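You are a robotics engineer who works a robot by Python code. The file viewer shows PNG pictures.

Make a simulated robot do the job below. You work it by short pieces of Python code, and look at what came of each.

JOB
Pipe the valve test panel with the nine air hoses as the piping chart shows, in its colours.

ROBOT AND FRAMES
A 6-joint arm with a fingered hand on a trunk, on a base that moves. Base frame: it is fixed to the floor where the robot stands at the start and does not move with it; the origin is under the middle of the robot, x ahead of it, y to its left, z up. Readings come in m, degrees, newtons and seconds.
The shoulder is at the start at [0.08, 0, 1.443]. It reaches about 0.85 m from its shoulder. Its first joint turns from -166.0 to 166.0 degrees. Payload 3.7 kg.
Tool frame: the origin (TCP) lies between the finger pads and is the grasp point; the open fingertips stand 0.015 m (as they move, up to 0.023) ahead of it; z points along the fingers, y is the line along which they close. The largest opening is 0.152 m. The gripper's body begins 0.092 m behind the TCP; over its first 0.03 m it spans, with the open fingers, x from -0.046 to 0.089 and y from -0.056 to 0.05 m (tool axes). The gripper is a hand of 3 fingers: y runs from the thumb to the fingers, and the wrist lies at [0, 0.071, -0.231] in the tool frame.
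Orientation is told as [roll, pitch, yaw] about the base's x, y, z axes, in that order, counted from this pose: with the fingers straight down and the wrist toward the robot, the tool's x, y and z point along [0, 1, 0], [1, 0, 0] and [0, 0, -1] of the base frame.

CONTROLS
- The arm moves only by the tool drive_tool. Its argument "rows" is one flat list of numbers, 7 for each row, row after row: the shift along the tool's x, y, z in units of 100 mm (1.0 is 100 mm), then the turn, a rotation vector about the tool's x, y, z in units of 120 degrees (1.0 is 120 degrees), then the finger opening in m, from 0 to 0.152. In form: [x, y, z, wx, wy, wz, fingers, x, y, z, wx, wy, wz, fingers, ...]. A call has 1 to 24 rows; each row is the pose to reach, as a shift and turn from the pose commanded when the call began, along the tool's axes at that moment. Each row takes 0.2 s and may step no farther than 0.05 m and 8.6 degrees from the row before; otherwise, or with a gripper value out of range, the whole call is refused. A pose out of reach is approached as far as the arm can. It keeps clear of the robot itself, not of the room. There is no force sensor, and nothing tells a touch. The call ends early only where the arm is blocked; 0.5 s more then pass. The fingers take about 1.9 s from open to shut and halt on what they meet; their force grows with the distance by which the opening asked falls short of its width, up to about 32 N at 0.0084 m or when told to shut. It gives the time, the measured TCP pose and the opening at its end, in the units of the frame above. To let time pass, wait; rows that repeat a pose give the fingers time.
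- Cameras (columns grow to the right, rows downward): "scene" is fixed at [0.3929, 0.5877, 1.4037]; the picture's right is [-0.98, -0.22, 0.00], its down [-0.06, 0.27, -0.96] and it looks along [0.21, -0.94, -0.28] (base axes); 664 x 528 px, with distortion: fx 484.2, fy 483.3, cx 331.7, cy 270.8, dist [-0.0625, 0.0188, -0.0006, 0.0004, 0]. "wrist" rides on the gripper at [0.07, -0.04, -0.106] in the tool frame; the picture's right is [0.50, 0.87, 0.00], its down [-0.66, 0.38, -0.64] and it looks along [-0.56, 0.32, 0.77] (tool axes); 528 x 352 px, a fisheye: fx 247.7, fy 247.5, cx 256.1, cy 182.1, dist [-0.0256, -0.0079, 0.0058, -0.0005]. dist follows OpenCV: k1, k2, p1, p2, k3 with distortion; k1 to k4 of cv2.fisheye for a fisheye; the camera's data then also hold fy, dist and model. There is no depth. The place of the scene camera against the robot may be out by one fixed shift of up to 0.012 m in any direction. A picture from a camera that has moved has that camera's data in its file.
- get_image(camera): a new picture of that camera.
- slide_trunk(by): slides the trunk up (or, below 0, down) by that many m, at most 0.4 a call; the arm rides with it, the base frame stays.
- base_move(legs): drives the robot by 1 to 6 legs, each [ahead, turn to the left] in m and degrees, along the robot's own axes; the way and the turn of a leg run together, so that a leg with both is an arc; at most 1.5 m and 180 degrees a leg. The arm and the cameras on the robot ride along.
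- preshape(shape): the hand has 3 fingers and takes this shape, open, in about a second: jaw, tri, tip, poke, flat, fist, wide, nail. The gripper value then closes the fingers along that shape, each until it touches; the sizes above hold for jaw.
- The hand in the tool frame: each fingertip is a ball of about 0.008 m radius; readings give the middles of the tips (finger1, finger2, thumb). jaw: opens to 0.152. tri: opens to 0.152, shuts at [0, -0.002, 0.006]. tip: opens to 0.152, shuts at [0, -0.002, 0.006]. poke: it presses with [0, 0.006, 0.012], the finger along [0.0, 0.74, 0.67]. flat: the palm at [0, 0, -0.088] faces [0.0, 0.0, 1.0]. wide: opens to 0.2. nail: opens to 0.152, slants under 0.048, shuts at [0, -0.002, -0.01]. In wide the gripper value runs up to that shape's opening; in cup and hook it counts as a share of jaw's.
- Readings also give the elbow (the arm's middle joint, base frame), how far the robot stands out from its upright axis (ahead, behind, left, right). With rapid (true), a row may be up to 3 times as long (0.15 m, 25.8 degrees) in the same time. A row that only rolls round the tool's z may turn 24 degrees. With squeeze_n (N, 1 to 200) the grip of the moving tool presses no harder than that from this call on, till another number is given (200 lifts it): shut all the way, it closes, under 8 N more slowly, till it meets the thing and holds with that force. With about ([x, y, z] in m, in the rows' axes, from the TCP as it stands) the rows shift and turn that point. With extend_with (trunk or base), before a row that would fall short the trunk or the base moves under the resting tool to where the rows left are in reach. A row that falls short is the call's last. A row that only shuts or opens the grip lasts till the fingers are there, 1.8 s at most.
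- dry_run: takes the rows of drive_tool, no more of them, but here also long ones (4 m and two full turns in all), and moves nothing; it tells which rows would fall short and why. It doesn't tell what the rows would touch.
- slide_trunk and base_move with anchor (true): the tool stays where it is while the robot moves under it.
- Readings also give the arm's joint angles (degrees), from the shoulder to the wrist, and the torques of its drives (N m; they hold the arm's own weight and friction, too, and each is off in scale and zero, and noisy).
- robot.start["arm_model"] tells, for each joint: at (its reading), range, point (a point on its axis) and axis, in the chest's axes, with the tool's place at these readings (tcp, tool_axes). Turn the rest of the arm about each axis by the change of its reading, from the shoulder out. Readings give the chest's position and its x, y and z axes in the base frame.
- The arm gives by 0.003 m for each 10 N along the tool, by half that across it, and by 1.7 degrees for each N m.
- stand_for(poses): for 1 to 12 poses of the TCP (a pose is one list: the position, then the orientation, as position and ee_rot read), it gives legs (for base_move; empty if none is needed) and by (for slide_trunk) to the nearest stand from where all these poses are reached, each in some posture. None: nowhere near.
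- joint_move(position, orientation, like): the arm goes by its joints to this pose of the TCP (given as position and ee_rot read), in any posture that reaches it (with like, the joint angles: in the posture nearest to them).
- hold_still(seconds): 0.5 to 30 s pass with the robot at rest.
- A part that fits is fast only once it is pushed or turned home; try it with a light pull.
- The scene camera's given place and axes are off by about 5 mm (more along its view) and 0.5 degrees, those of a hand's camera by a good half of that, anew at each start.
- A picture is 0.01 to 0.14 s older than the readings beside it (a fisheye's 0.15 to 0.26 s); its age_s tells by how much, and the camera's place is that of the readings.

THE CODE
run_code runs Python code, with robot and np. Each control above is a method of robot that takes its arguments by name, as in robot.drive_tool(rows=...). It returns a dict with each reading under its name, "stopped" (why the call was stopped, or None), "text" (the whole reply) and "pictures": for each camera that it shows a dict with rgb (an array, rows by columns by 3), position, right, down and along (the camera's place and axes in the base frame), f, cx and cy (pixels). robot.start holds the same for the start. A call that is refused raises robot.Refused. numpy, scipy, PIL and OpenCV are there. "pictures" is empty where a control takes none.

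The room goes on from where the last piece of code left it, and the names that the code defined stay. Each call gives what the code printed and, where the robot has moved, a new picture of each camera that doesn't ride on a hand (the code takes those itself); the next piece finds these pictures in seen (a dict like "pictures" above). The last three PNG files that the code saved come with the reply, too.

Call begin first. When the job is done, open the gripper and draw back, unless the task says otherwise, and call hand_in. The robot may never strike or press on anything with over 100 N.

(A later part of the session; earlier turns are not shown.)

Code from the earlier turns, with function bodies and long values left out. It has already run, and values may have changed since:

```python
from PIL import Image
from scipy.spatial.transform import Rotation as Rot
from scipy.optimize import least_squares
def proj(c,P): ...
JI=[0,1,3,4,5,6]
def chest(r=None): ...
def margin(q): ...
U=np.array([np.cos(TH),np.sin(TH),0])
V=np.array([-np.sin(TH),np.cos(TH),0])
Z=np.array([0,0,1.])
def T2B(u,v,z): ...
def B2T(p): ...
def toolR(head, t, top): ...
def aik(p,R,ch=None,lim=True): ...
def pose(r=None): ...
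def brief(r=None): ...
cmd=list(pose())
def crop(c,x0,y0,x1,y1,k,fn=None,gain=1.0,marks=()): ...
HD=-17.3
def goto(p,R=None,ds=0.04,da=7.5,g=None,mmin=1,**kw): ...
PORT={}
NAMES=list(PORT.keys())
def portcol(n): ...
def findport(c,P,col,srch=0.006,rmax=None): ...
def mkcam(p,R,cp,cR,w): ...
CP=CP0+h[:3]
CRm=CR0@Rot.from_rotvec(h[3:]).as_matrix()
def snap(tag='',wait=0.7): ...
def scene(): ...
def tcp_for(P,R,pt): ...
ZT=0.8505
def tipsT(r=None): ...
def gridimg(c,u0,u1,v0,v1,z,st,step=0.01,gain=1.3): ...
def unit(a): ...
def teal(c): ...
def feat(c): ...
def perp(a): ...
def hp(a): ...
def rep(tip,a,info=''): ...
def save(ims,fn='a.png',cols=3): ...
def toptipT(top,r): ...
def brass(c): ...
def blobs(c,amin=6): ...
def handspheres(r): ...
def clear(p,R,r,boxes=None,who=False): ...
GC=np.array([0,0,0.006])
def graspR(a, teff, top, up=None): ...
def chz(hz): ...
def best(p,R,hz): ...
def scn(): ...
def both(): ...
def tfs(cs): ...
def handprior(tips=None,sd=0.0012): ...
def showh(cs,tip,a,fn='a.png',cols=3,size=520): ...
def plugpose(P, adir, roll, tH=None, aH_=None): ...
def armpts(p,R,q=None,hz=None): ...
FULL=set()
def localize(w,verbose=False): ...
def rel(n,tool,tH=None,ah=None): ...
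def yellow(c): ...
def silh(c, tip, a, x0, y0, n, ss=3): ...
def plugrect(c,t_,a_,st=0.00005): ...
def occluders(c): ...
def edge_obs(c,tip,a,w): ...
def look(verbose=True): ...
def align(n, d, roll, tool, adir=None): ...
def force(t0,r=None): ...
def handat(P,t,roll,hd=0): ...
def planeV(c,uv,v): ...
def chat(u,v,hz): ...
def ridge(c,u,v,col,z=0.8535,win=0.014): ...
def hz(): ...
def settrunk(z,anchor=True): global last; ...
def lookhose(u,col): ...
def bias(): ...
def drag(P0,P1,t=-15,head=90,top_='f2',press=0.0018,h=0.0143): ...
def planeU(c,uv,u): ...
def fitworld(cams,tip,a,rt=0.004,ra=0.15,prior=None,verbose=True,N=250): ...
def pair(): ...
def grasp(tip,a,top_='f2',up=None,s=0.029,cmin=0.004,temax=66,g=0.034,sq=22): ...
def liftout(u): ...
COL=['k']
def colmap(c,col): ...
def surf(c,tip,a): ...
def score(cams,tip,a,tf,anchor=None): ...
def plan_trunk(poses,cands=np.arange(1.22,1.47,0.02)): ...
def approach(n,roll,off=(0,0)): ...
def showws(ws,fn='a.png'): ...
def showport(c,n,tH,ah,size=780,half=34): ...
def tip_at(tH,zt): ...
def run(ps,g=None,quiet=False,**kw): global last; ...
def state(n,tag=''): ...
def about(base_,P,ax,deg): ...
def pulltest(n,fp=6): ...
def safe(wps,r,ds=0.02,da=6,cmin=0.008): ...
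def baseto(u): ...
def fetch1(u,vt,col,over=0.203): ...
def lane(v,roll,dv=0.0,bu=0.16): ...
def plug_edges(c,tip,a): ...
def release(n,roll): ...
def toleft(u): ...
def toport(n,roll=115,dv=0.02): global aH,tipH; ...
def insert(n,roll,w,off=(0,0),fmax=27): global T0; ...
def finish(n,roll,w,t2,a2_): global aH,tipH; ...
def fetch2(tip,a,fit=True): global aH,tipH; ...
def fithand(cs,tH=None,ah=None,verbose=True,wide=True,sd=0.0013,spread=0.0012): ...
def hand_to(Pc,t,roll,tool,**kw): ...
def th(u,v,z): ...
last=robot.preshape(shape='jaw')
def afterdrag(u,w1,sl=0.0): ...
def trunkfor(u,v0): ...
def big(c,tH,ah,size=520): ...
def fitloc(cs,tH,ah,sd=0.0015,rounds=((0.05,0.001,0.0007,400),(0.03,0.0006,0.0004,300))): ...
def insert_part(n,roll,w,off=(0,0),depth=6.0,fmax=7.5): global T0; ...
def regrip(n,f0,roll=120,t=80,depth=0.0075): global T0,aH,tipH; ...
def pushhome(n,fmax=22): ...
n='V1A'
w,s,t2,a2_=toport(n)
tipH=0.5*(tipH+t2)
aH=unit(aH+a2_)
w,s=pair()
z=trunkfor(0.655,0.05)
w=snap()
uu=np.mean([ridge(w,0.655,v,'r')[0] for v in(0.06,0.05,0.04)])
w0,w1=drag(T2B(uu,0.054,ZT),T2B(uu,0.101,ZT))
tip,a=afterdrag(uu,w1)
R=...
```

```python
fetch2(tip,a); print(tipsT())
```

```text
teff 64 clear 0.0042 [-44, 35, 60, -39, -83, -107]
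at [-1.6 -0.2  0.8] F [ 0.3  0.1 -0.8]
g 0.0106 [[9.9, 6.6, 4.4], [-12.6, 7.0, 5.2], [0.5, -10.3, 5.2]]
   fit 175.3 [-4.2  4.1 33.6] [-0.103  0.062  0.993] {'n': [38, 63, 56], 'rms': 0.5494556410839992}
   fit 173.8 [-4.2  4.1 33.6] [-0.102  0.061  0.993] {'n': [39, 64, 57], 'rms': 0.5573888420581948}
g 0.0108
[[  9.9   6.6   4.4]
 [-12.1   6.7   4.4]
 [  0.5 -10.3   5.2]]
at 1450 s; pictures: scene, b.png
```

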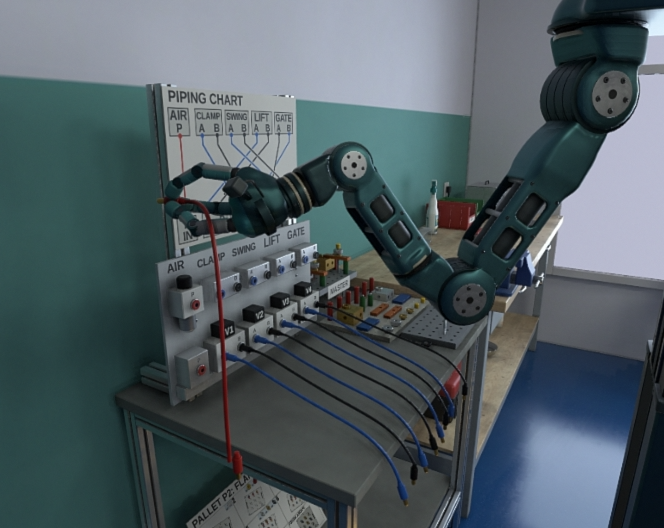

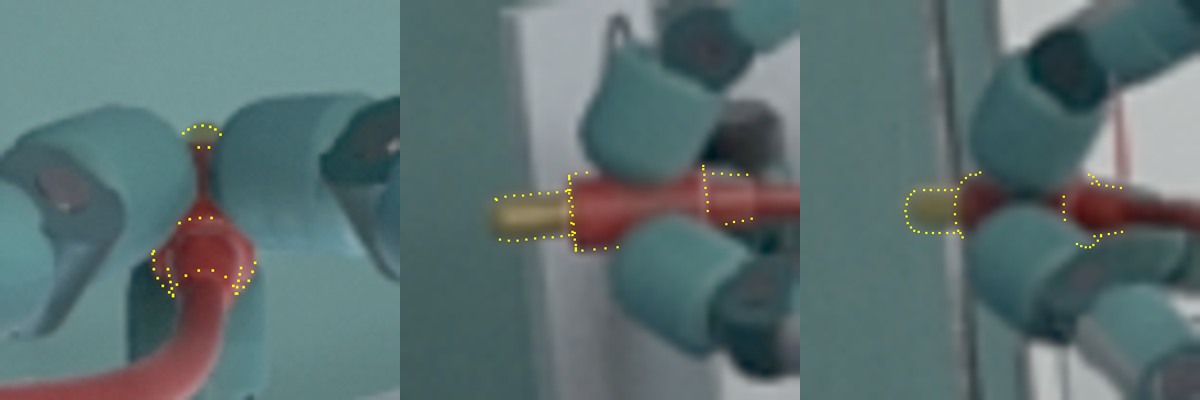

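```python
n='IN'; baseto(0.16); w,s,t2,a2_=toport(n,dv=0.005); print(tipsT())
```

```text
base T [-0.0675 -0.1535  0.    ] -16.8 None
t 1457.9 stop None T [0.5039 0.0603 1.3031] rpy [93.5, -35.1, -103.1] g 0.0108 q [-25.0, 14.6, 0.0, 130.3, 14.1, -75.5, 51.5]
base T [ 0.163  -0.1491  0.    ] -16.7 None
t 1465.6 stop None T [0.7445 0.0631 1.0547] rpy [-76.3, -64.7, 64.0] g 0.0107 q [-38.9, 10.1, 0.0, 90.7, -40.9, -73.6, 25.3]
   fit 106.0 [-2.   2.5 33.8] [-0.039  0.04   0.998] {'n': [36, 55], 'rms': 0.45473485196748564}
   fit 105.4 [-1.8  2.3 34.4] [-0.022 -0.02   1.   ] {'n': [37, 54], 'rms': 0.4671001555504641}
(array([-17.19,  -1.03,   0.4 ]), (1.0, -5.1))
   fit 99.4 [-1.2  1.8 32.4] [ 0.008 -0.017  1.   ] {'n': [46, 57], 'rms': 0.6022405278025471}
   fit 98.6 [-1.2  1.8 32.4] [ 0.004 -0.016  1.   ] {'n': [49, 55], 'rms': 0.62357429545362}
(array([-13.69,   2.66,  -1.7 ]), (1.2, -2.3)) moved 2.0 clear 0.0036
[[  9.1   5.2   5.1]
 [-11.5   7.1   5.9]
 [ -0.2  -8.9   4.8]]
at 1483 s; pictures: scene, a.png
```

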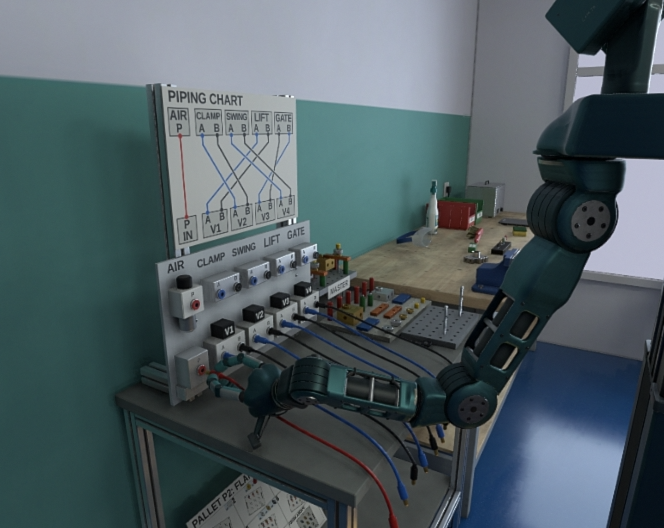

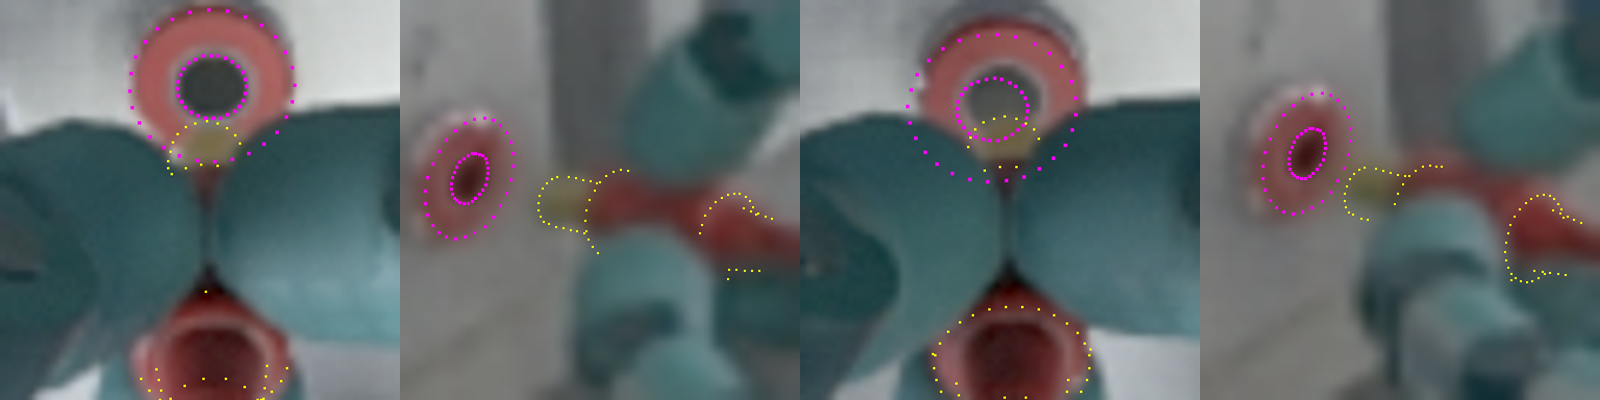

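```python
print(findport(w,PORT['IN'],'r',srch=0.004))
for roll in(95,105,115,125):
    print(roll,clear(*plugpose(PORT[n]+0.011*U,U,roll,t2,a2_),0.013,who=True),clear(*plugpose(PORT[n]-0.012*U,U,roll,t2,a2_),0.013,who=True),best(*plugpose(PORT[n]+0.011*U,U,roll,t2,a2_),hz()))
Image.fromarray(w['rgb']).resize((1056,704)).save('b.png'); brief(); print(B2T(cmd[0]-pose()[0])*1000, force(np.array(last['joint torques'])))
```

```text
(array([256.6416, 133.846 ]), 0.6279116272926331, 0.6512093803589422, array([ 0.8351, -0.199 ,  0.9439]))
95 (np.float64(0.011658022468751814), 1, 42) (np.float64(0.024645043549179974), 0, 87) [-30, 21, 84, -30, -63, 32]
105 (np.float64(0.00964868907252385), 0, 87) (np.float64(0.009648689072523847), 0, 87) [-32, 22, 82, -37, -66, 29]
115 (np.float64(-0.001414867683336301), 0, 87) (np.float64(-0.001414867683336301), 0, 87) [-33, 23, 79, -45, -68, 26]
125 (np.float64(-0.009008704909960957), 0, 87) (np.float64(-0.009008704909960957), 0, 87) [-34, 24, 76, -52, -70, 22]
t 1481.4 stop None T [0.8102 0.0594 0.9413] rpy [-86.9, -65.0, 71.2] g 0.01 q [-34.1, 19.6, 0.0, 86.8, -42.1, -73.2, 21.7]
[-0.5076 -1.4183  1.9216] [0. 0. 0.]
at 1483 s; pictures: b.png
```

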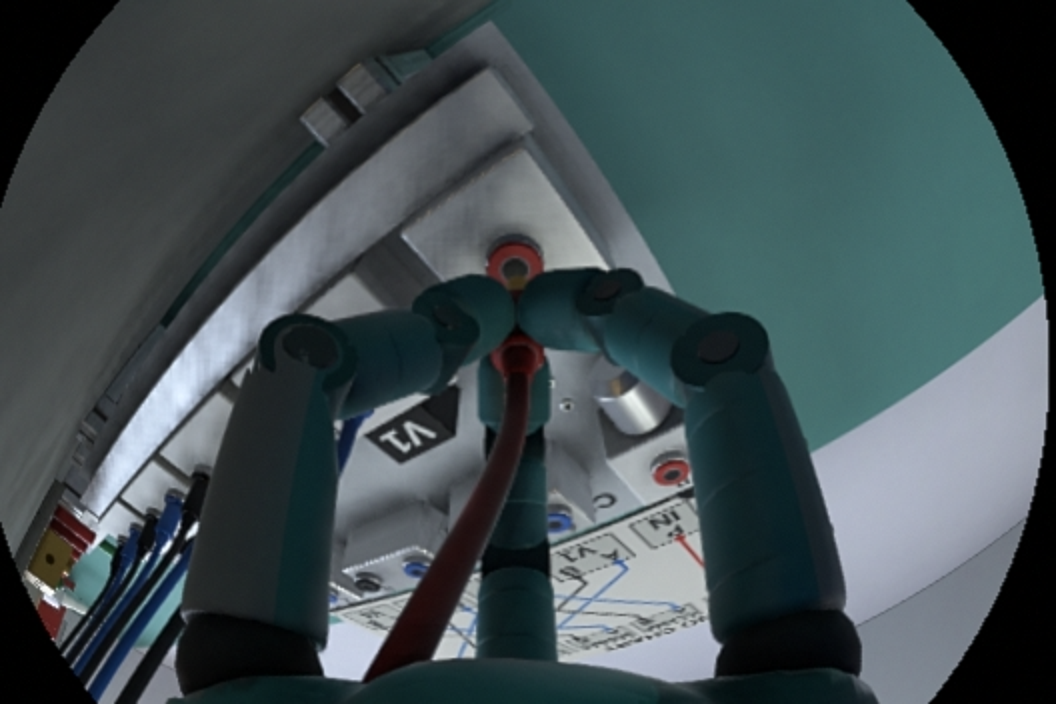

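```python
LX=[np.zeros(6)]; LAST=[np.zeros(6),[]]
def localize(w,verbose=False):
    ob=[]; p,R=w['tool']; x0=LX[0]
    def cam(x): return mkcam(p+x[:3],Rot.from_rotvec(x[3:]).as_matrix()@R,CP,CRm,w)
    for n in NAMES:
        if n in FULL: continue
        d=PORT[n]-w['position']; D=np.linalg.norm(d); uv=proj(w,PORT[n])[0]
        if d@U/D<0.5 or not(12<uv[0]<516 and 12<uv[1]<340): continue
        r=findport(w,PORT[n],portcol(n),srch=0.004)
        if r and r[1]>0.72 and r[2]>(0.75 if portcol(n)=='k' else 0.9): ob.append((n,r[0]))
    x=x0; res=0
    if ob:
        o=least_squares(lambda x:np.r_[((proj(cam(x),[PORT[a[0]] for a in ob])-np.array([a[1] for a in ob]))/0.15).ravel(),(x-x0)[:3]/0.0006,(x-x0)[3:]/np.radians(0.08)],x0,x_scale=0.001,loss='soft_l1'); x=o.x; res=np.abs(o.fun[:-6]*0.15).max().round(2)
    c=cam(x); c['tool']=(p+x[:3],Rot.from_rotvec(x[3:]).as_matrix()@R); LAST[0]=x; LAST[1]=[a[0] for a in ob]
    if verbose: print('   loc',[a[0] for a in ob],(B2T(x[:3])*1000).round(2),np.degrees(x[3:]).round(2),'res',res)
    return c,ob
tipH=np.array([-0.0015,0.002,0.033]); aH=unit([-0.01,0.0,1])
goto(*plugpose(PORT[n]-0.024*U+0.004*Z,U,100),ds=0.005,da=4,quiet=True); w,s=look(); LX[0]=LAST[0]
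p,R=align(n,-0.02,100,w['tool']); goto(p,R,ds=0.004,quiet=True); w1,s1=look()
if n in LAST[1]: LX[0]=LAST[0]
t2,a2_=fithand([w,s,w1,s1],wide=False); print(rel(n,w1['tool'],t2,a2_))
save([showport(c,n,t2,a2_,400) for c in(w,s,w1,s1)],cols=4)
```

```text
loc ['IN'] [-0.14 -1.1  -0.08] [ 0.    0.   -0.01] res 0.02
   loc ['IN'] [-0.11 -0.5   0.29] [-0. -0. -0.] res 0.02
   fit 175.0 [-1.6  3.1 34.4] [ 0.049 -0.     0.999] {'n': [36, 45, 38, 40], 'rms': 0.4943163398006162}
   fit 174.9 [-1.7  3.3 34.7] [ 0.033 -0.003  0.999] {'n': [35, 41, 38, 43], 'rms': 0.5343909040559157}
(array([-18.31,  -0.31,   1.42]), (2.6, -0.7))
at 1493 s; pictures: scene, a.png
```

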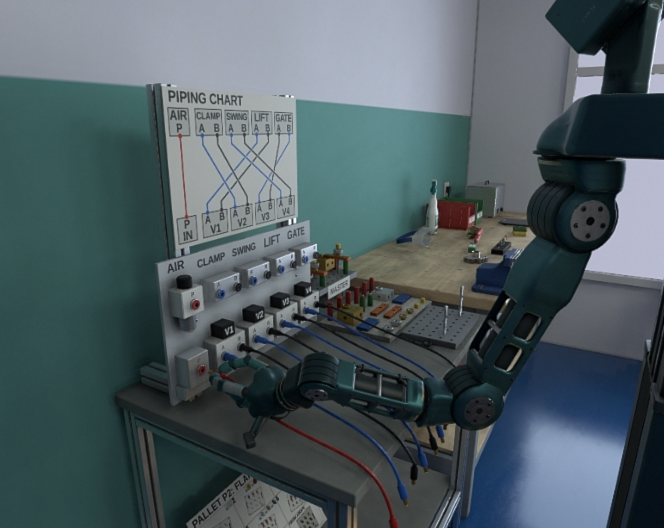

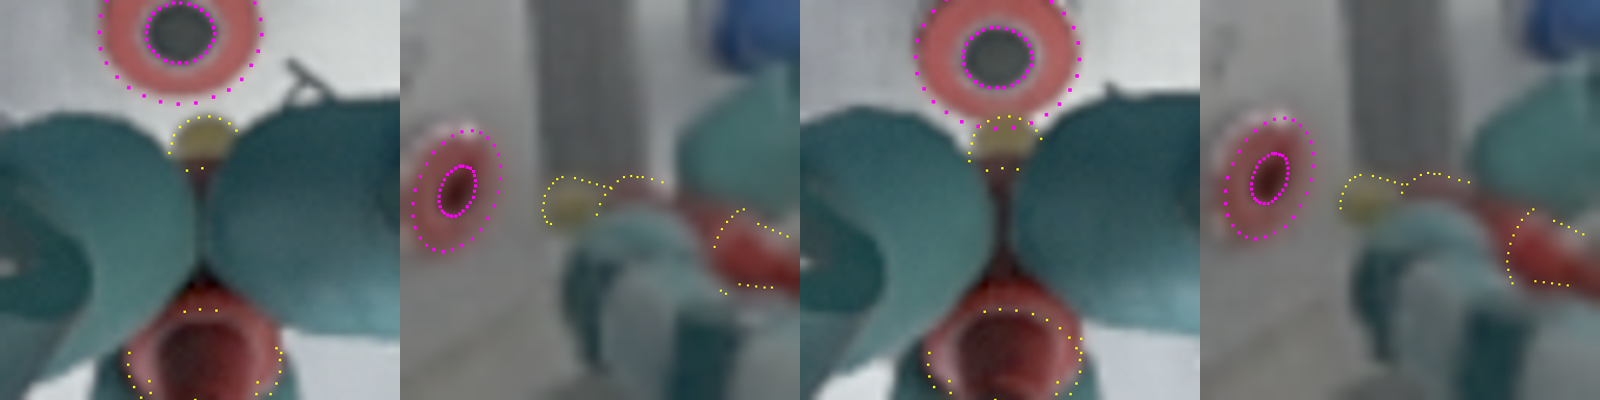

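```python
tipH=np.array([-0.0016,0.0027,0.034]); aH=unit([-0.02,0.02,1]); print(clear(*plugpose(PORT[n]+0.011*U,U,100),0.013,who=True))
ws,log=insert(n,100,w1); showws(ws)
```

```text
(np.float64(0.013229347712624082), 1, 21)
at -4 (array([-5.08,  0.02,  1.54]), (-0.1, -0.1))
[(0.2, 0), (1.9, 2), (3.5, 2), (4.6, 4), (7.6, 3), (7.8, 6), (8.2, 7), (10.0, 11), (10.3, 12), (14.6, 10), (14.9, 12), (14.9, 17), (14.0, 21)] last [14.04  0.32 -0.  ] [21.3  0.2 -1.6] 0.0115
at 1520 s; pictures: scene, a.png
```

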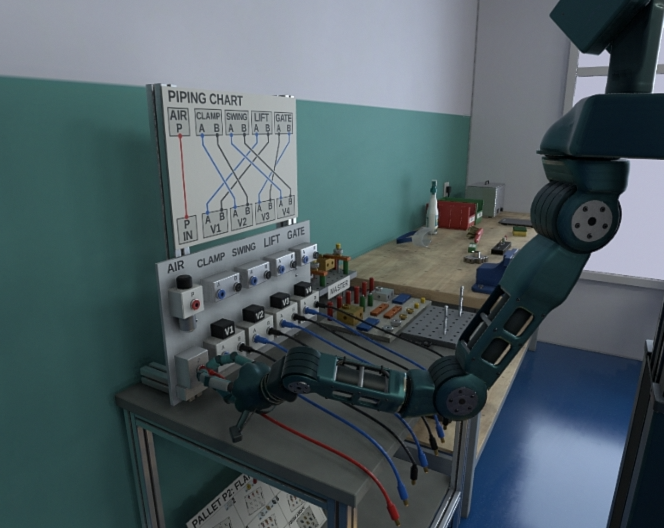

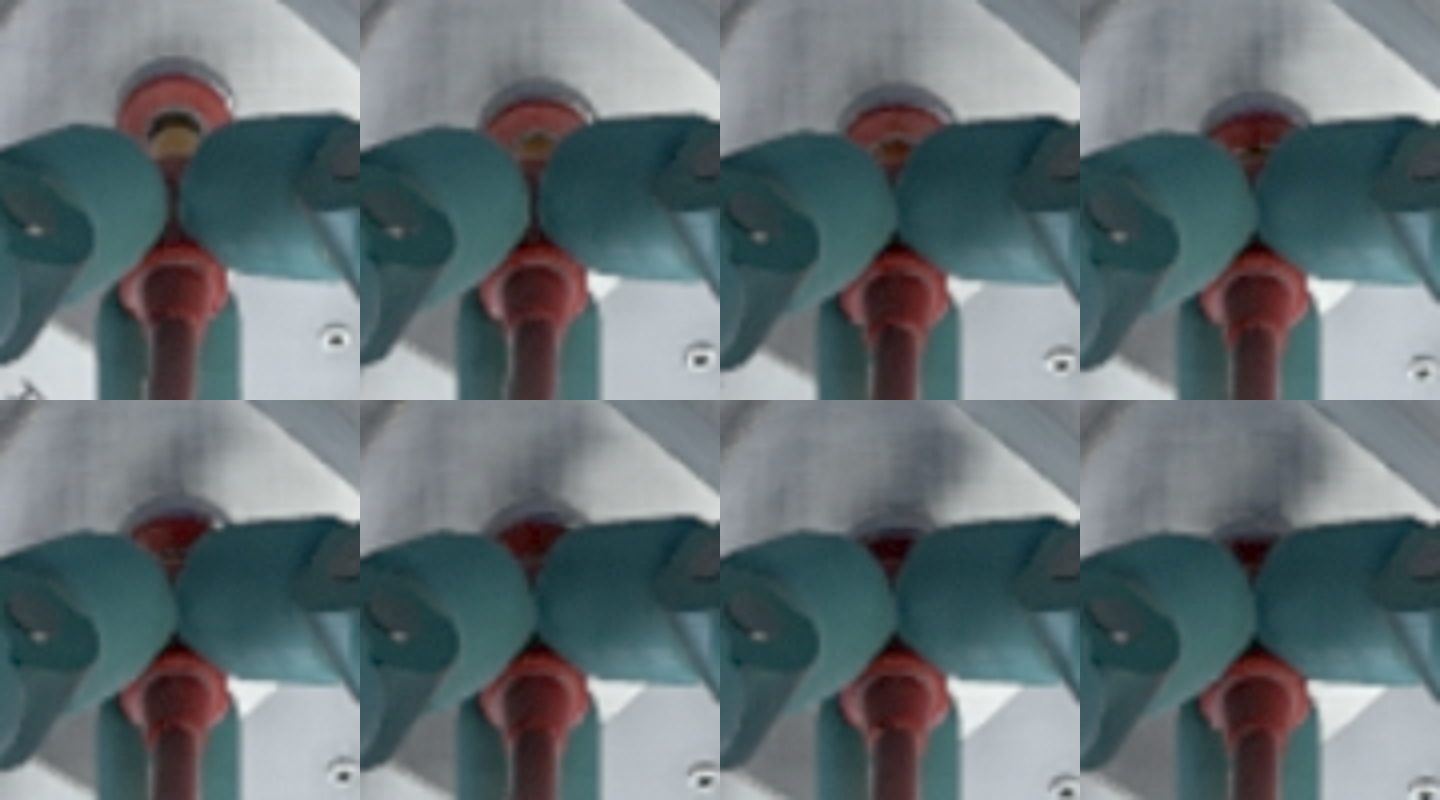

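```python
if pulltest(n): release(n,100)
LX[0]=np.zeros(6)
s=scene(); crop(s,330,330,500,528,6,'b.png',1.7)
```

```text
rest [13.48  0.33  0.08] (-0.1, 0.1) F [ 5.5 -0.2 -1.4] 0.0114
   pull [14.03  0.35  0.37] (-0.2, 0.0) F [ 0.5  0.  -2.3] 0.0115
   pull [14.04  0.62  0.15] (-0.2, 0.0) F [-3.9  0.2 -2.2] 0.0115
   pull [13.42  0.17 -0.25] (-0.2, -0.1) F [-5.7 -0.7 -1.5] 0.0112
   pull [13.34 -0.43 -0.21] (-0.1, -0.0) F [-9.1 -0.8 -1.3] 0.0111
HOLDS
at 1534 s; pictures: scene, c.png, b.png
```

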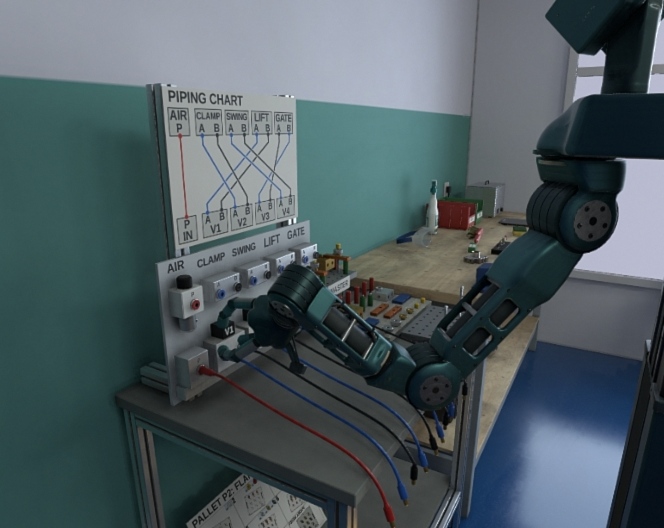

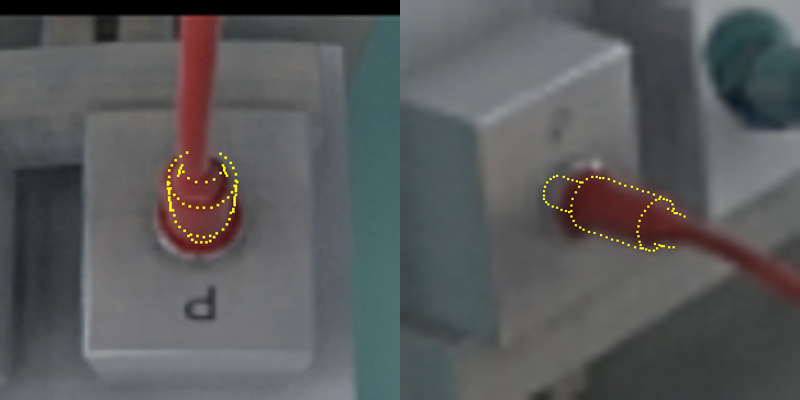

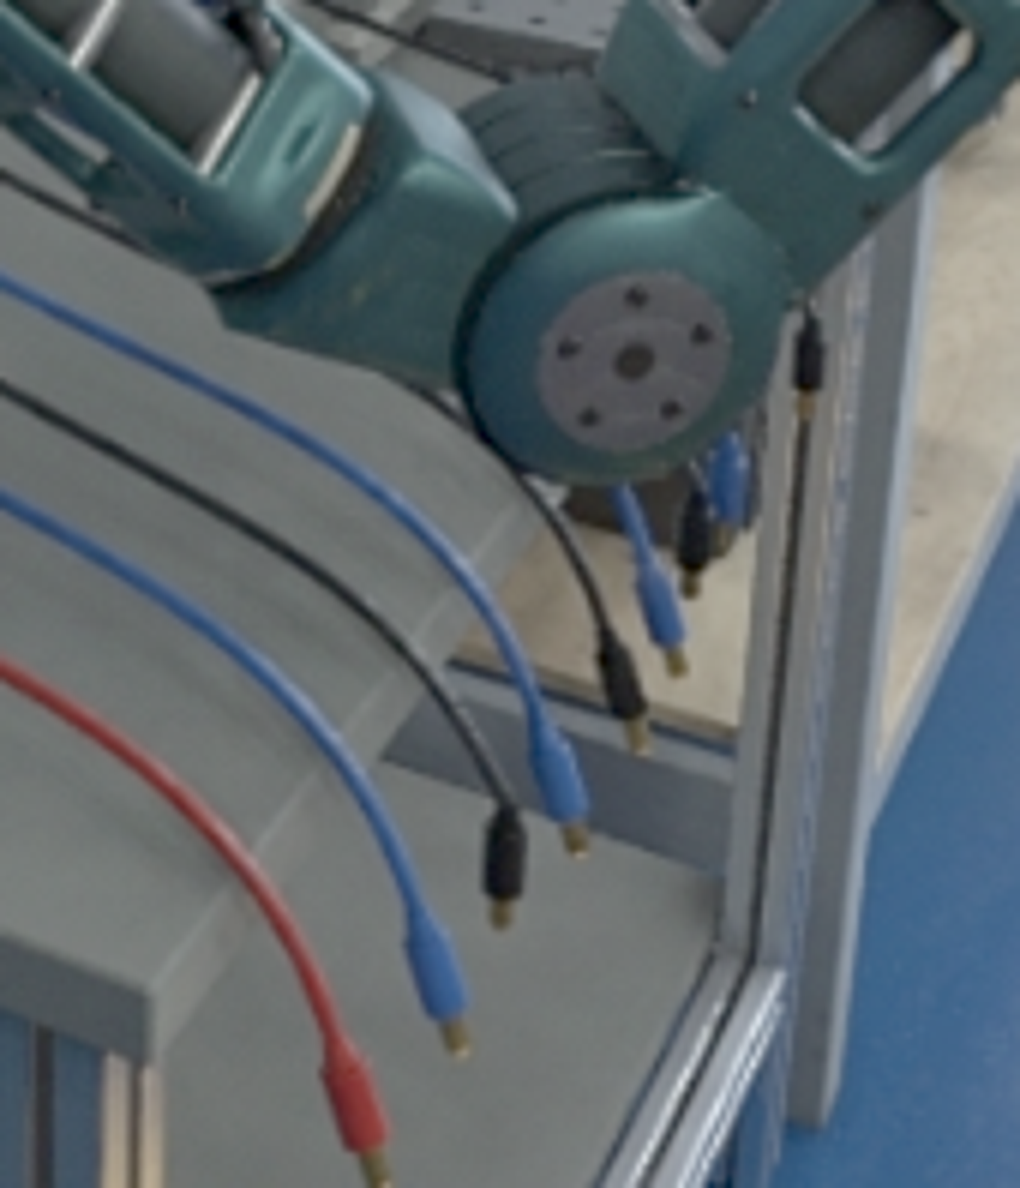

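```python
PAIRS=[('V1A','LIFTA','b'),('V1B','LIFTB','k'),('V3B','GATEA','k'),('V3A','GATEB','b'),('V4B','SWINGB','k'),('V4A','SWINGA','b'),('V2B','CLAMPB','k'),('V2A','CLAMPA','b'),('IN','AIR','r')]
def chat(u,v,z): return (T2B(u,v,z),chest()[1])
def upath(lo,up):
    v0=PORT[lo]@V; v1=PORT[up]@V; sg=1 if v1>=v0-0.001 else -1; r0=30 if sg>0 else 270
    vm=v0+sg*0.15
    return [(0.44,v0,0.81,180*sg,0,r0),(0.47,v0+sg*0.02,0.93,165*sg,0,r0),(0.52,v0+sg*0.09,1.0,120*sg,10,r0),(0.58,v0+sg*0.14,1.05,80*sg,35,r0),(0.66,0.5*(vm+v1),1.10,45*sg,60,r0-(15 if sg<0 else 0)),(0.75,v1,1.12,15*sg,80,r0-(30 if sg<0 else 0)),(0.841,v1,1.0846,0,88,r0-(35 if sg<0 else 0))]
def wpose(x): return handat(T2B(*x[:3]),x[4],x[5],x[3])
def mq(p,R,ch):
    s_=aik(p,R,ch,lim=False)
    if not s_: return -999,None
    q=min(s_,key=lambda q:q[5]); return min(margin(q),(q[3]-25)*0.7),q
for lo,up,col in PAIRS:
    wp=upath(lo,up); print(lo,up)
    for bv in(-0.149,-0.27,-0.38):
        res=[]
        for bu in(0.0,0.05,0.1,0.15):
            for z in np.arange(1.2,1.48,0.03):
                ms=[mq(*wpose(x),chat(bu,bv,z)) for x in wp]
                res.append((min(m[0] for m in ms),bu,z,ms))
        m,bu,z,ms=max(res,key=lambda x:x[0])
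        print('   bv',bv,'m',round(m,1),'bu',bu,'z',round(z,2),'J6',[None if k[1] is None else int(k[1][6]) for k in ms],'m',[int(k[0]) for k in ms])
```

```text
V1A LIFTA
   bv -0.149 m -29.1 bu 0.15 z 1.47 J6 [27, 13, -74, -106, -89, -32, 18] m [0, -28, -29, 1, 35, 39, 5]
   bv -0.27 m -33.4 bu 0.1 z 1.44 J6 [38, 30, -54, -97, -90, -47, 2] m [6, -23, -33, -6, 24, 39, 10]
   bv -0.38 m -34.0 bu 0.05 z 1.32 J6 [48, 41, -40, -87, -98, -67, -20] m [2, -24, -34, -10, 19, 36, 13]
V1B LIFTB
   bv -0.149 m -30.2 bu 0.15 z 1.47 J6 [18, 0, -82, -108, -89, -23, 27] m [-2, -30, -23, 7, 40, 32, -2]
   bv -0.27 m -30.0 bu 0.05 z 1.41 J6 [31, 18, -67, -103, -94, -46, 10] m [-2, -30, -29, 0, 34, 38, 0]
   bv -0.38 m -30.6 bu 0.0 z 1.29 J6 [43, 33, -51, -94, -100, -67, -11] m [-6, -30, -30, -4, 27, 35, 5]
V3B GATEA
   bv -0.149 m -18.1 bu 0.15 z 1.47 J6 [-26, -54, -102, -119, -88, -9, 36] m [0, -18, 2, 40, 39, 21, -11]
   bv -0.27 m -25.9 bu 0.1 z 1.47 J6 [-1, -25, -89, -110, -87, -31, 22] m [-2, -25, -11, 22, 48, 39, -5]
   bv -0.38 m -29.9 bu 0.15 z 1.47 J6 [22, 5, -79, -107, -89, -45, 0] m [-1, -29, -26, 5, 28, 42, 16]
V3A GATEB
   bv -0.149 m -22.9 bu 0.15 z 1.47 J6 [-17, -44, -99, -116, -88, 7, 43] m [-2, -22, -4, 32, 39, 6, -13]
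   bv -0.27 m -30.0 bu 0.15 z 1.47 J6 [10, -11, -87, -110, -88, -26, 24] m [-4, -29, -19, 13, 40, 35, 0]
   bv -0.38 m -30.9 bu 0.15 z 1.47 J6 [30, 18, -70, -104, -89, -41, 6] m [1, -27, -30, -1, 28, 45, 15]
V4B SWINGB
   bv -0.149 m -14.8 bu 0.0 z 1.41 J6 [-140, -131, -94, -49, -7, 6, -19] m [31, 28, -8, -14, -6, 32, 1]
   bv -0.27 m -24.6 bu 0.0 z 1.41 J6 [-122, -119, -83, -30, 8, 17, -7] m [43, 17, -18, -24, -1, 37, 6]
   bv -0.38 m -21.8 bu 0.05 z 1.47 J6 [-97, -99, -64, -14, 14, 22, -25] m [38, 13, -20, -21, 8, 39, 0]
V4A SWINGA
   bv -0.149 m -21.6 bu 0.0 z 1.41 J6 [-133, -126, -90, -41, 0, 11, -12] m [38, 23, -13, -21, -5, 35, 6]
   bv -0.27 m -24.2 bu 0.05 z 1.47 J6 [-106, -107, -73, -23, 9, 17, -10] m [39, 19, -18, -24, 3, 40, 9]
   bv -0.38 m -26.1 bu 0.05 z 1.44 J6 [-93, -97, -58, -3, 22, 31, -4] m [33, 4, -26, -23, 9, 40, 2]
V2B CLAMPB
   bv -0.149 m -22.8 bu 0.05 z 1.47 J6 [-100, -102, -67, -17, 8, 11, -11] m [39, 15, -19, -22, 1, 40, 13]
   bv -0.27 m -19.7 bu 0.05 z 1.47 J6 [-82, -86, -46, -2, 18, 22, -21] m [33, 5, -19, -14, 13, 39, 1]
   bv -0.38 m -19.5 bu 0.1 z 1.47 J6 [-65, -70, -27, 12, 29, 38, 1] m [23, -3, -19, -8, 22, 41, 3]
V2A CLAMPA
   bv -0.149 m -20.9 bu 0.05 z 1.47 J6 [-92, -95, -58, -9, 13, 15, -10] m [37, 11, -20, -19, 6, 41, 11]
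   bv -0.27 m -22.2 bu 0.05 z 1.44 J6 [-80, -84, -40, 5, 25, 31, 0] m [24, -1, -22, -13, 14, 40, 3]
   bv -0.38 m -20.3 bu 0.15 z 1.47 J6 [-56, -60, -16, 21, 37, 51, 84] m [18, -8, -20, -5, 26, 44, 10]
IN AIR
   bv -0.149 m -5.9 bu 0.0 z 1.38 J6 [-83, -85, -32, 1, 27, 29, 6] m [17, -4, -5, -2, 12, 38, 4]
   bv -0.27 m -3.9 bu 0.15 z 1.47 J6 [-46, -51, -10, 21, 38, 46, 61] m [4, -3, -3, 3, 27, 47, 19]
   bv -0.38 m -999 bu 0.0 z 1.2 J6 [None, None, None, None, 38, 54, None] m [-999, -999, -999, -999, 7, 22, -999]
at 1534 s; pictures: none, as the robot has not moved
```

```python
def upath(lo,up):
    v0=PORT[lo]@V; v1=PORT[up]@V; sg=1 if v1>=v0-0.001 else -1; rs=210 if sg>0 else 90
    vm=v0+sg*0.11
    return [(0.44,v0,0.81,0,0,rs),(0.465,v0+sg*0.005,0.88,0,5,rs-sg*5),(0.52,v0+sg*0.04,0.96,0,22,rs-sg*35),(0.60,v0+sg*0.09,1.03,0,45,rs-sg*85),(0.69,0.5*(vm+v1),1.09,0,65,rs-sg*125),(0.77,v1,1.11,0,82,rs-sg*155),(0.841,v1,1.0846,0,88,rs-sg*155)]
for lo,up,col in PAIRS:
    wp=upath(lo,up); print(lo,up)
    for bv in(-0.149,-0.27):
        res=[]
        for bu in(0.0,0.04,0.08,0.12,0.16):
            for z in np.arange(1.2,1.48,0.03):
                ms=[mq(*wpose(x),chat(bu,bv,z)) for x in wp]
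                res.append((min(m[0] for m in ms),bu,z,ms))
        m,bu,z,ms=max(res,key=lambda x:x[0])
        print('   bv',bv,'m',round(m,1),'bu',bu,'z',round(z,2),'J6',[None if k[1] is None else int(k[1][6]) for k in ms],'m',[int(k[0]) for k in ms],'end',ms[-1][1][JI].round(0))
```

```text
V1A LIFTA
   bv -0.149 m -16.5 bu 0.12 z 1.47 J6 [24, 23, -15, -56, -62, 10, 18] m [1, -12, -16, 20, 37, 0, -4] end [   7.   28.   32. -168.  -64.   18.]
   bv -0.27 m -16.8 bu 0.12 z 1.47 J6 [37, 39, 5, -44, -56, -18, 3] m [13, -3, -16, 7, 44, 24, 2] end [ -10.   30.   29. -154.  -70.    4.]
V1B LIFTB
   bv -0.149 m -14.8 bu 0.12 z 1.47 J6 [16, 12, -26, -62, -68, 26, 25] m [-1, -14, -14, 25, 37, -14, -11] end [  14.   33.   23. -175.  -68.   26.]
   bv -0.27 m -17.7 bu 0.12 z 1.47 J6 [33, 33, -2, -49, -58, -8, 9] m [7, -7, -17, 12, 40, 15, 4] end [  -3.   28.   34. -160.  -66.    9.]
V3B GATEA
   bv -0.149 m -12.5 bu 0.16 z 1.47 J6 [-27, -37, -68, -104, -145, 46, 34] m [0, -10, 3, 25, 26, 0, -12] end [ 23.  24.  40. 176. -59.  34.]
   bv -0.27 m -15.4 bu 0.12 z 1.47 J6 [-1, -8, -44, -77, -70, 5, 16] m [-3, -15, -7, 24, 37, 3, -2] end [   5.   28.   34. -166.  -64.   16.]
V3A GATEB
   bv -0.149 m -13.6 bu 0.16 z 1.47 J6 [-17, -26, -59, -93, -145, 57, 39] m [-3, -13, -1, 21, 26, 9, -6] end [ 30.  35.  20. 171. -70.  39.]
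   bv -0.27 m -15.5 bu 0.12 z 1.47 J6 [9, 4, -34, -68, -70, 21, 23] m [-3, -15, -11, 24, 37, -9, -9] end [  12.   31.   27. -173.  -66.   24.]
V4B SWINGB
   bv -0.149 m 13.6 bu 0.04 z 1.47 J6 [-137, -135, -99, -48, -6, 6, -14] m [30, 36, 37, 14, 20, 39, 13] end [  8.  38.  44.  46. -40. -15.]
   bv -0.27 m 7.3 bu 0.04 z 1.47 J6 [-116, -116, -84, -32, 9, 22, 4] m [37, 46, 24, 7, 21, 39, 13] end [ -6.  37.  45.  32. -32.   4.]
V4A SWINGA
   bv -0.149 m 11.2 bu 0.04 z 1.47 J6 [-128, -127, -93, -41, 0, 13, -6] m [34, 44, 32, 11, 20, 40, 15] end [  2.  36.  47.  40. -37.  -7.]
   bv -0.27 m 4.7 bu 0.04 z 1.47 J6 [-106, -107, -77, -25, 16, 29, 11] m [38, 40, 19, 4, 22, 37, 9] end [-12.  40.  39.  26. -26.  12.]
V2B CLAMPB
   bv -0.149 m 3.2 bu 0.04 z 1.47 J6 [-100, -102, -72, -20, 14, 20, 1] m [37, 35, 15, 3, 21, 39, 14] end [ -4.  37.  46.  34. -33.   2.]
   bv -0.27 m 0.0 bu 0.04 z 1.47 J6 [-82, -85, -57, -3, 28, 37, 17] m [31, 23, 5, 1, 24, 33, 0] end [-18.  47.  25.  23. -17.  17.]
V2A CLAMPA
   bv -0.149 m 1.7 bu 0.04 z 1.47 J6 [-92, -94, -66, -13, 20, 27, 9] m [36, 29, 10, 1, 22, 38, 11] end [-10.  39.  42.  28. -28.   9.]
   bv -0.27 m -2.6 bu 0.08 z 1.47 J6 [-74, -77, -50, 4, 36, 47, 41] m [27, 15, -1, -2, 22, 37, 11] end [-25.  39.  42.   1. -24.  42.]
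IN AIR
   bv -0.149 m -0.8 bu 0.04 z 1.47 J6 [-68, -72, -43, 10, 34, 37, 17] m [18, 17, 2, 4, 27, 33, 0] end [-18.  48.  24.  23. -17.  17.]
   bv -0.27 m -0.8 bu 0.08 z 1.44 J6 [-52, -59, -28, 25, 48, 57, 61] m [0, 10, 0, 9, 26, 31, 0] end [-32.  50.  26. -15. -20.  61.]
at 1534 s; pictures: none, as the robot has not moved
```

```python
def upath(lo,up):
    v0=PORT[lo]@V; v1=PORT[up]@V; sg=1 if v1>=v0-0.001 else -1; rs=210 if sg>0 else -30
    vm=v0+sg*0.11
    return [(0.44,v0,0.81,0,0,rs),(0.465,v0+sg*0.005,0.88,0,8,rs-sg*5),(0.52,v0+sg*0.04,0.96,0,32,rs-sg*35),(0.60,v0+sg*0.09,1.03,0,58,rs-sg*85),(0.69,0.5*(vm+v1),1.09,0,75,rs-sg*125),(0.77,v1,1.11,0,84,rs-sg*160),(0.81,v1,1.0846,0,86,rs-sg*170),(0.841,v1,1.0846,0,86,rs-sg*170)]
for lo,up,col in PAIRS:
    wp=upath(lo,up); print(lo,up)
    for z in(1.35,1.41,1.47):
      for bu in(0.02,0.08,0.14):
        ms=[mq(*wpose(x),chat(bu,-0.149,z)) for x in wp]
        print('   z',z,'bu',bu,'m',[int(k[0]) for k in ms],'J6',[None if k[1] is None else int(k[1][6]) for k in ms],'end',None if ms[-1][1] is None else ms[-1][1][JI].round(0).astype(int).tolist())
```

```text
, -74, -23, 26]
   z 1.47 bu 0.08 m [43, 43, 29, 20, 33, 45, 32, 24] J6 [111, 109, 70, 19, -14, -29, -19, -14] end [10, 28, 60, -39, -35, -14]
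   z 1.47 bu 0.14 m [49, 35, 24, 19, 26, 43, 43, 38] J6 [111, 108, 67, 17, -17, -33, -26, -23] end [11, 17, 80, -32, -41, -23]
V3B GATEA
   z 1.35 bu 0.02 m [13, 6, -4, -4, 18, 43, 32, 23] J6 [97, 98, 66, 6, -25, -38, -35, -31] end [15, 44, 58, -25, -44, -31]
   z 1.35 bu 0.08 m [8, 0, -10, -10, 11, 41, 45, 38] J6 [94, 96, 67, 6, -27, -42, -41, -38] end [16, 32, 80, -20, -53, -39]
   z 1.35 bu 0.14 m [2, -5, -17, -16, 5, 30, 42, 50] J6 [88, 92, 66, 4, -29, -45, -46, -43] end [19, 23, 97, -16, -59, -44]
   z 1.41 bu 0.02 m [23, 14, 2, 5, 28, 38, 24, 13] J6 [88, 88, 55, 0, -28, -36, -28, -20] end [15, 44, 44, -34, -32, -20]
   z 1.41 bu 0.08 m [18, 9, -3, -1, 22, 49, 38, 31] J6 [85, 86, 54, -2, -30, -40, -36, -32] end [16, 30, 70, -24, -42, -33]
   z 1.41 bu 0.14 m [12, 2, -10, -7, 17, 38, 49, 43] J6 [79, 81, 51, -5, -33, -44, -42, -39] end [19, 20, 88, -19, -48, -39]
   z 1.47 bu 0.02 m [25, 24, 10, 14, 39, 30, 10, -999] J6 [79, 79, 45, -7, -30, -32, -10, None] end None
   z 1.47 bu 0.08 m [28, 18, 4, 8, 34, 42, 29, 21] J6 [76, 77, 43, -9, -33, -37, -28, -21] end [16, 31, 56, -33, -30, -22]
   z 1.47 bu 0.14 m [22, 12, -2, 2, 29, 47, 41, 35] J6 [71, 71, 39, -13, -37, -42, -36, -32] end [19, 19, 76, -24, -36, -32]
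V3A GATEB
   z 1.35 bu 0.02 m [17, 9, -1, -4, 18, 39, 27, 17] J6 [103, 104, 72, 13, -25, -44, -41, -36] end [20, 47, 51, -21, -38, -36]
   z 1.35 bu 0.08 m [13, 5, -7, -10, 11, 44, 41, 34] J6 [100, 102, 72, 13, -27, -47, -47, -44] end [22, 35, 75, -14, -49, -45]
   z 1.35 bu 0.14 m [8, 0, -13, -16, 5, 36, 47, 46] J6 [95, 98, 71, 11, -29, -51, -52, -49] end [25, 26, 92, -10, -56, -50]
   z 1.41 bu 0.02 m [27, 18, 6, 5, 28, 33, 18, 4] J6 [95, 95, 61, 5, -28, -42, -34, -22] end [20, 50, 31, -33, -24, -22]
   z 1.41 bu 0.08 m [23, 14, 0, 0, 22, 45, 34, 27] J6 [92, 92, 60, 4, -30, -46, -43, -39] end [22, 34, 64, -18, -37, -40]
   z 1.41 bu 0.14 m [18, 9, -6, -5, 17, 43, 45, 40] J6 [86, 87, 56, 0, -33, -51, -50, -47] end [25, 23, 82, -11, -44, -47]
   z 1.47 bu 0.02 m [30, 28, 14, 15, 39, 25, 0, -999] J6 [86, 86, 51, 0, -30, -40, -5, None] end None
   z 1.47 bu 0.08 m [33, 23, 8, 10, 34, 38, 24, 15] J6 [83, 83, 49, -3, -33, -45, -37, -28] end [22, 36, 47, -27, -24, -29]
   z 1.47 bu 0.14 m [28, 18, 2, 4, 29, 48, 37, 31] J6 [78, 77, 44, -7, -37, -51, -46, -42] end [25, 23, 70, -15, -32, -42]
V4B SWINGB
   z 1.35 bu 0.02 m [23, 28, 25, 7, 13, 38, 34, 26] J6 [-148, -143, -105, -49, -3, 18, 13, 9] end [9, 41, 63, 44, -59, 10]
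   z 1.35 bu 0.08 m [17, 22, 17, 3, 7, 31, 45, 41] J6 [-154, -149, -110, -52, -4, 20, 18, 16] end [10, 30, 84, 42, -67, 16]
   z 1.35 bu 0.14 m [9, 15, 7, 0, 2, 26, 39, 42] J6 [-162, -156, -115, -56, -4, 22, 21, 20] end [12, 21, 100, 41, -73, 20]
   z 1.41 bu 0.02 m [29, 32, 36, 19, 25, 41, 27, 17] J6 [-142, -139, -99, -45, -5, 11, 3, -2] end [9, 41, 50, 51, -50, -2]
   z 1.41 bu 0.08 m [22, 26, 26, 16, 20, 41, 40, 34] J6 [-149, -145, -104, -49, -6, 14, 9, 7] end [10, 28, 74, 46, -58, 7]
   z 1.41 bu 0.14 m [12, 18, 17, 13, 16, 33, 48, 46] J6 [-159, -153, -110, -53, -8, 15, 12, 11] end [12, 18, 91, 44, -64, 11]
   z 1.47 bu 0.02 m [27, 38, 47, 31, 36, 33, 15, -999] J6 [-134, -133, -93, -42, -8, 3, -11, None] end None
   z 1.47 bu 0.08 m [28, 31, 36, 29, 32, 45, 32, 24] J6 [-143, -140, -98, -46, -9, 6, -1, -5] end [10, 29, 60, 54, -49, -6]
   z 1.47 bu 0.14 m [17, 21, 28, 23, 27, 43, 43, 38] J6 [-154, -150, -105, -51, -11, 7, 2, 0] end [12, 17, 79, 50, -55, 1]
V4A SWINGA
   z 1.35 bu 0.02 m [30, 33, 20, 4, 13, 40, 35, 27] J6 [-141, -137, -100, -43, 1, 23, 19, 15] end [3, 40, 65, 40, -56, 15]
   z 1.35 bu 0.08 m [26, 24, 13, 0, 7, 34, 48, 42] J6 [-145, -141, -103, -46, 1, 26, 24, 21] end [4, 29, 86, 37, -63, 22]
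   z 1.35 bu 0.14 m [19, 15, 3, -1, 2, 24, 37, 45] J6 [-152, -147, -106, -49, 1, 28, 27, 25] end [4, 20, 102, 35, -69, 26]
   z 1.41 bu 0.02 m [37, 40, 31, 16, 25, 42, 28, 19] J6 [-134, -131, -93, -39, 0, 17, 9, 4] end [3, 40, 52, 47, -46, 4]
   z 1.41 bu 0.08 m [31, 35, 22, 14, 20, 44, 42, 35] J6 [-140, -136, -96, -41, 0, 20, 15, 13] end [4, 27, 76, 41, -54, 13]
   z 1.41 bu 0.14 m [24, 27, 13, 10, 16, 32, 46, 47] J6 [-147, -142, -99, -44, 0, 22, 19, 17] end [4, 16, 93, 39, -60, 18]
   z 1.47 bu 0.02 m [31, 44, 42, 28, 37, 35, 17, 1] J6 [-126, -125, -85, -35, 0, 10, -5, -20] end [3, 46, 27, 66, -35, -21]
   z 1.47 bu 0.08 m [38, 41, 33, 27, 33, 46, 33, 26] J6 [-133, -130, -88, -37, -1, 14, 5, 1] end [4, 27, 62, 49, -45, 1]
   z 1.47 bu 0.14 m [30, 34, 25, 20, 25, 41, 44, 39] J6 [-141, -137, -92, -40, -1, 15, 9, 7] end [4, 16, 81, 45, -50, 7]
V2B CLAMPB
   z 1.35 bu 0.02 m [27, 18, 6, -2, 14, 42, 35, 27] J6 [-117, -116, -82, -25, 12, 28, 24, 21] end [-3, 40, 65, 35, -52, 21]
   z 1.35 bu 0.08 m [25, 16, 2, -7, 8, 36, 48, 42] J6 [-116, -115, -83, -25, 13, 31, 30, 27] end [-3, 29, 86, 31, -60, 28]
   z 1.35 bu 0.14 m [24, 12, -1, -11, 3, 25, 37, 45] J6 [-113, -112, -80, -24, 14, 34, 33, 31] end [-3, 20, 102, 29, -66, 32]
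   z 1.41 bu 0.02 m [37, 29, 15, 8, 26, 42, 28, 19] J6 [-109, -108, -72, -18, 13, 24, 16, 10] end [-3, 40, 52, 42, -42, 10]
   z 1.41 bu 0.08 m [36, 27, 11, 4, 21, 45, 42, 35] J6 [-108, -107, -71, -17, 14, 27, 22, 19] end [-3, 27, 76, 36, -50, 20]
   z 1.41 bu 0.14 m [35, 23, 8, 0, 18, 32, 46, 47] J6 [-105, -103, -67, -14, 16, 29, 26, 24] end [-3, 17, 93, 32, -55, 25]
   z 1.47 bu 0.02 m [35, 38, 24, 19, 37, 34, 17, 1] J6 [-100, -99, -63, -12, 14, 17, 1, -16] end [-3, 46, 27, 64, -30, -17]
   z 1.47 bu 0.08 m [42, 37, 21, 15, 33, 46, 33, 26] J6 [-99, -98, -61, -10, 15, 22, 12, 7] end [-3, 27, 62, 44, -40, 8]
   z 1.47 bu 0.14 m [45, 36, 17, 13, 27, 42, 44, 39] J6 [-96, -94, -56, -6, 18, 24, 17, 15] end [-3, 16, 81, 39, -45, 15]
V2A CLAMPA
   z 1.35 bu 0.02 m [21, 13, 2, -3, 15, 45, 34, 26] J6 [-110, -109, -77, -18, 18, 34, 30, 26] end [-8, 41, 63, 30, -48, 26]
   z 1.35 bu 0.08 m [18, 10, -2, -9, 9, 39, 47, 41] J6 [-107, -108, -77, -19, 19, 37, 35, 33] end [-9, 30, 84, 25, -57, 33]
   z 1.35 bu 0.14 m [16, 6, -8, -14, 4, 27, 39, 46] J6 [-102, -104, -75, -17, 21, 40, 40, 38] end [-11, 21, 100, 22, -62, 38]
   z 1.41 bu 0.02 m [31, 23, 10, 6, 26, 40, 27, 17] J6 [-101, -101, -67, -11, 19, 30, 22, 15] end [-8, 41, 49, 38, -37, 16]
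   z 1.41 bu 0.08 m [28, 20, 5, 1, 21, 47, 40, 34] J6 [-99, -99, -65, -10, 21, 34, 29, 26] end [-9, 28, 74, 30, -46, 26]
   z 1.41 bu 0.14 m [26, 16, 0, -3, 17, 34, 48, 46] J6 [-94, -94, -61, -6, 24, 37, 34, 32] end [-11, 18, 91, 26, -51, 32]
   z 1.47 bu 0.02 m [33, 33, 18, 17, 38, 33, 15, -999] J6 [-92, -92, -57, -5, 21, 25, 6, None] end None
   z 1.47 bu 0.08 m [39, 29, 13, 12, 33, 45, 32, 24] J6 [-90, -90, -55, -3, 23, 30, 20, 14] end [-9, 29, 60, 39, -35, 15]
   z 1.47 bu 0.14 m [35, 26, 8, 8, 30, 44, 43, 38] J6 [-86, -84, -49, 1, 26, 34, 26, 23] end [-11, 17, 79, 31, -40, 24]
IN AIR
   z 1.35 bu 0.02 m [10, 2, -6, -2, 20, 41, 30, 21] J6 [-87, -89, -56, 3, 30, 41, 38, 33] end [-16, 45, 55, 23, -42, 34]
   z 1.35 bu 0.08 m [3, -3, -13, -9, 13, 42, 43, 37] J6 [-85, -88, -57, 3, 32, 44, 44, 41] end [-18, 33, 78, 17, -51, 41]
   z 1.35 bu 0.14 m [-2, -10, -20, -15, 7, 32, 44, 48] J6 [-80, -84, -57, 5, 34, 48, 48, 46] end [-21, 24, 95, 13, -58, 47]
   z 1.41 bu 0.02 m [20, 11, 0, 6, 30, 36, 22, 10] J6 [-78, -79, -46, 10, 33, 38, 31, 21] end [-16, 46, 39, 33, -29, 22]
   z 1.41 bu 0.08 m [13, 4, -6, 0, 23, 47, 36, 29] J6 [-76, -77, -45, 11, 35, 43, 39, 35] end [-18, 32, 68, 21, -40, 36]
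   z 1.41 bu 0.14 m [7, -2, -14, -7, 18, 40, 47, 42] J6 [-71, -73, -43, 14, 38, 47, 45, 42] end [-21, 21, 86, 16, -46, 43]
   z 1.47 bu 0.02 m [13, 21, 8, 16, 35, 28, 7, -999] J6 [-68, -70, -36, 16, 36, 35, 11, None] end None
   z 1.47 bu 0.08 m [25, 13, 1, 9, 34, 40, 27, 19] J6 [-67, -68, -35, 18, 39, 41, 31, 24] end [-18, 33, 52, 31, -27, 25]
   z 1.47 bu 0.14 m [18, 7, -6, 2, 29, 49, 39, 33] J6 [-62, -63, -31, 22, 43, 46, 41, 36] end [-21, 21, 73, 20, -34, 37]
at 1534 s; pictures: none, as the robot has not moved
```

```python
safe([handat(T2B(0.72,0.03,1.07),65,140,0)],0.028)
settrunk(1.47); baseto(0.08)
safe([handat(T2B(0.60,-0.05,1.04),58,70,0),handat(T2B(0.52,-0.03,0.97),32,10,0),handat(T2B(0.45,-0.01,0.89),5,-30,0)],0.028); brief()
w,s=pair(); Image.fromarray(w['rgb']).resize((1056,704)).save('b.png')
```

```text
clear 0.07586663816741464 margin -8.950439054415696 [[ -38.   33.  105.  -57. -116.  -37.]
 [ -39.   30.  119.  -59. -124.  -38.]]
Traceback (most recent call last):
  File "code141", line 1, in <module>
    safe([handat(T2B(0.72,0.03,1.07),65,140,0)],0.028)
    ~~~~^^^^^^^^^^^^^^^^^^^^^^^^^^^^^^^^^^^^^^^^^^^^^^
  File "code78", line 6, in safe
    if c<cmin or m<1: print('clear',c,'margin',m,None if qs is None else qs[::3][:,JI].round(0)); raise RuntimeError('unsafe')
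                                                                                                  ^^^^^^^^^^^^^^^^^^^^^^^^^^^^
RuntimeError: unsafe
at 1534 s; pictures: none, as the robot has not moved
```

```python
settrunk(1.47); brief()
safe([handat(T2B(0.72,0.03,1.07),65,140,0)],0.028); baseto(0.08)
safe([handat(T2B(0.60,-0.05,1.04),58,70,0),handat(T2B(0.52,-0.03,0.97),32,10,0),handat(T2B(0.45,-0.01,0.89),5,-30,0)],0.028); brief()
w,s=pair(); Image.fromarray(w['rgb']).resize((1056,704)).save('b.png')
```

```text
t 1537.7 stop None T [0.7716 0.0564 1.0365] rpy [-58.5, -26.1, 57.4] g 0.0401 q [-37.6, 23.6, 0.0, 75.4, -49.6, -91.8, -7.5]
base T [ 0.0821 -0.1525  0.    ] -16.6 None
t 1540.9 stop None T [0.6311 0.0309 1.0731] rpy [-58.7, -35.6, 53.5] g 0.0401 q [-39.3, 12.6, 0.0, 100.1, -46.3, -100.9, -7.0]
t 1548.3 stop None T [ 0.4499 -0.0104  0.895 ] rpy [4.3, 2.4, -137.5] g 0.0401 q [-18.0, -9.0, 0.0, 105.9, 26.8, -63.1, 132.2]
at 1549 s; pictures: scene, b.png
```

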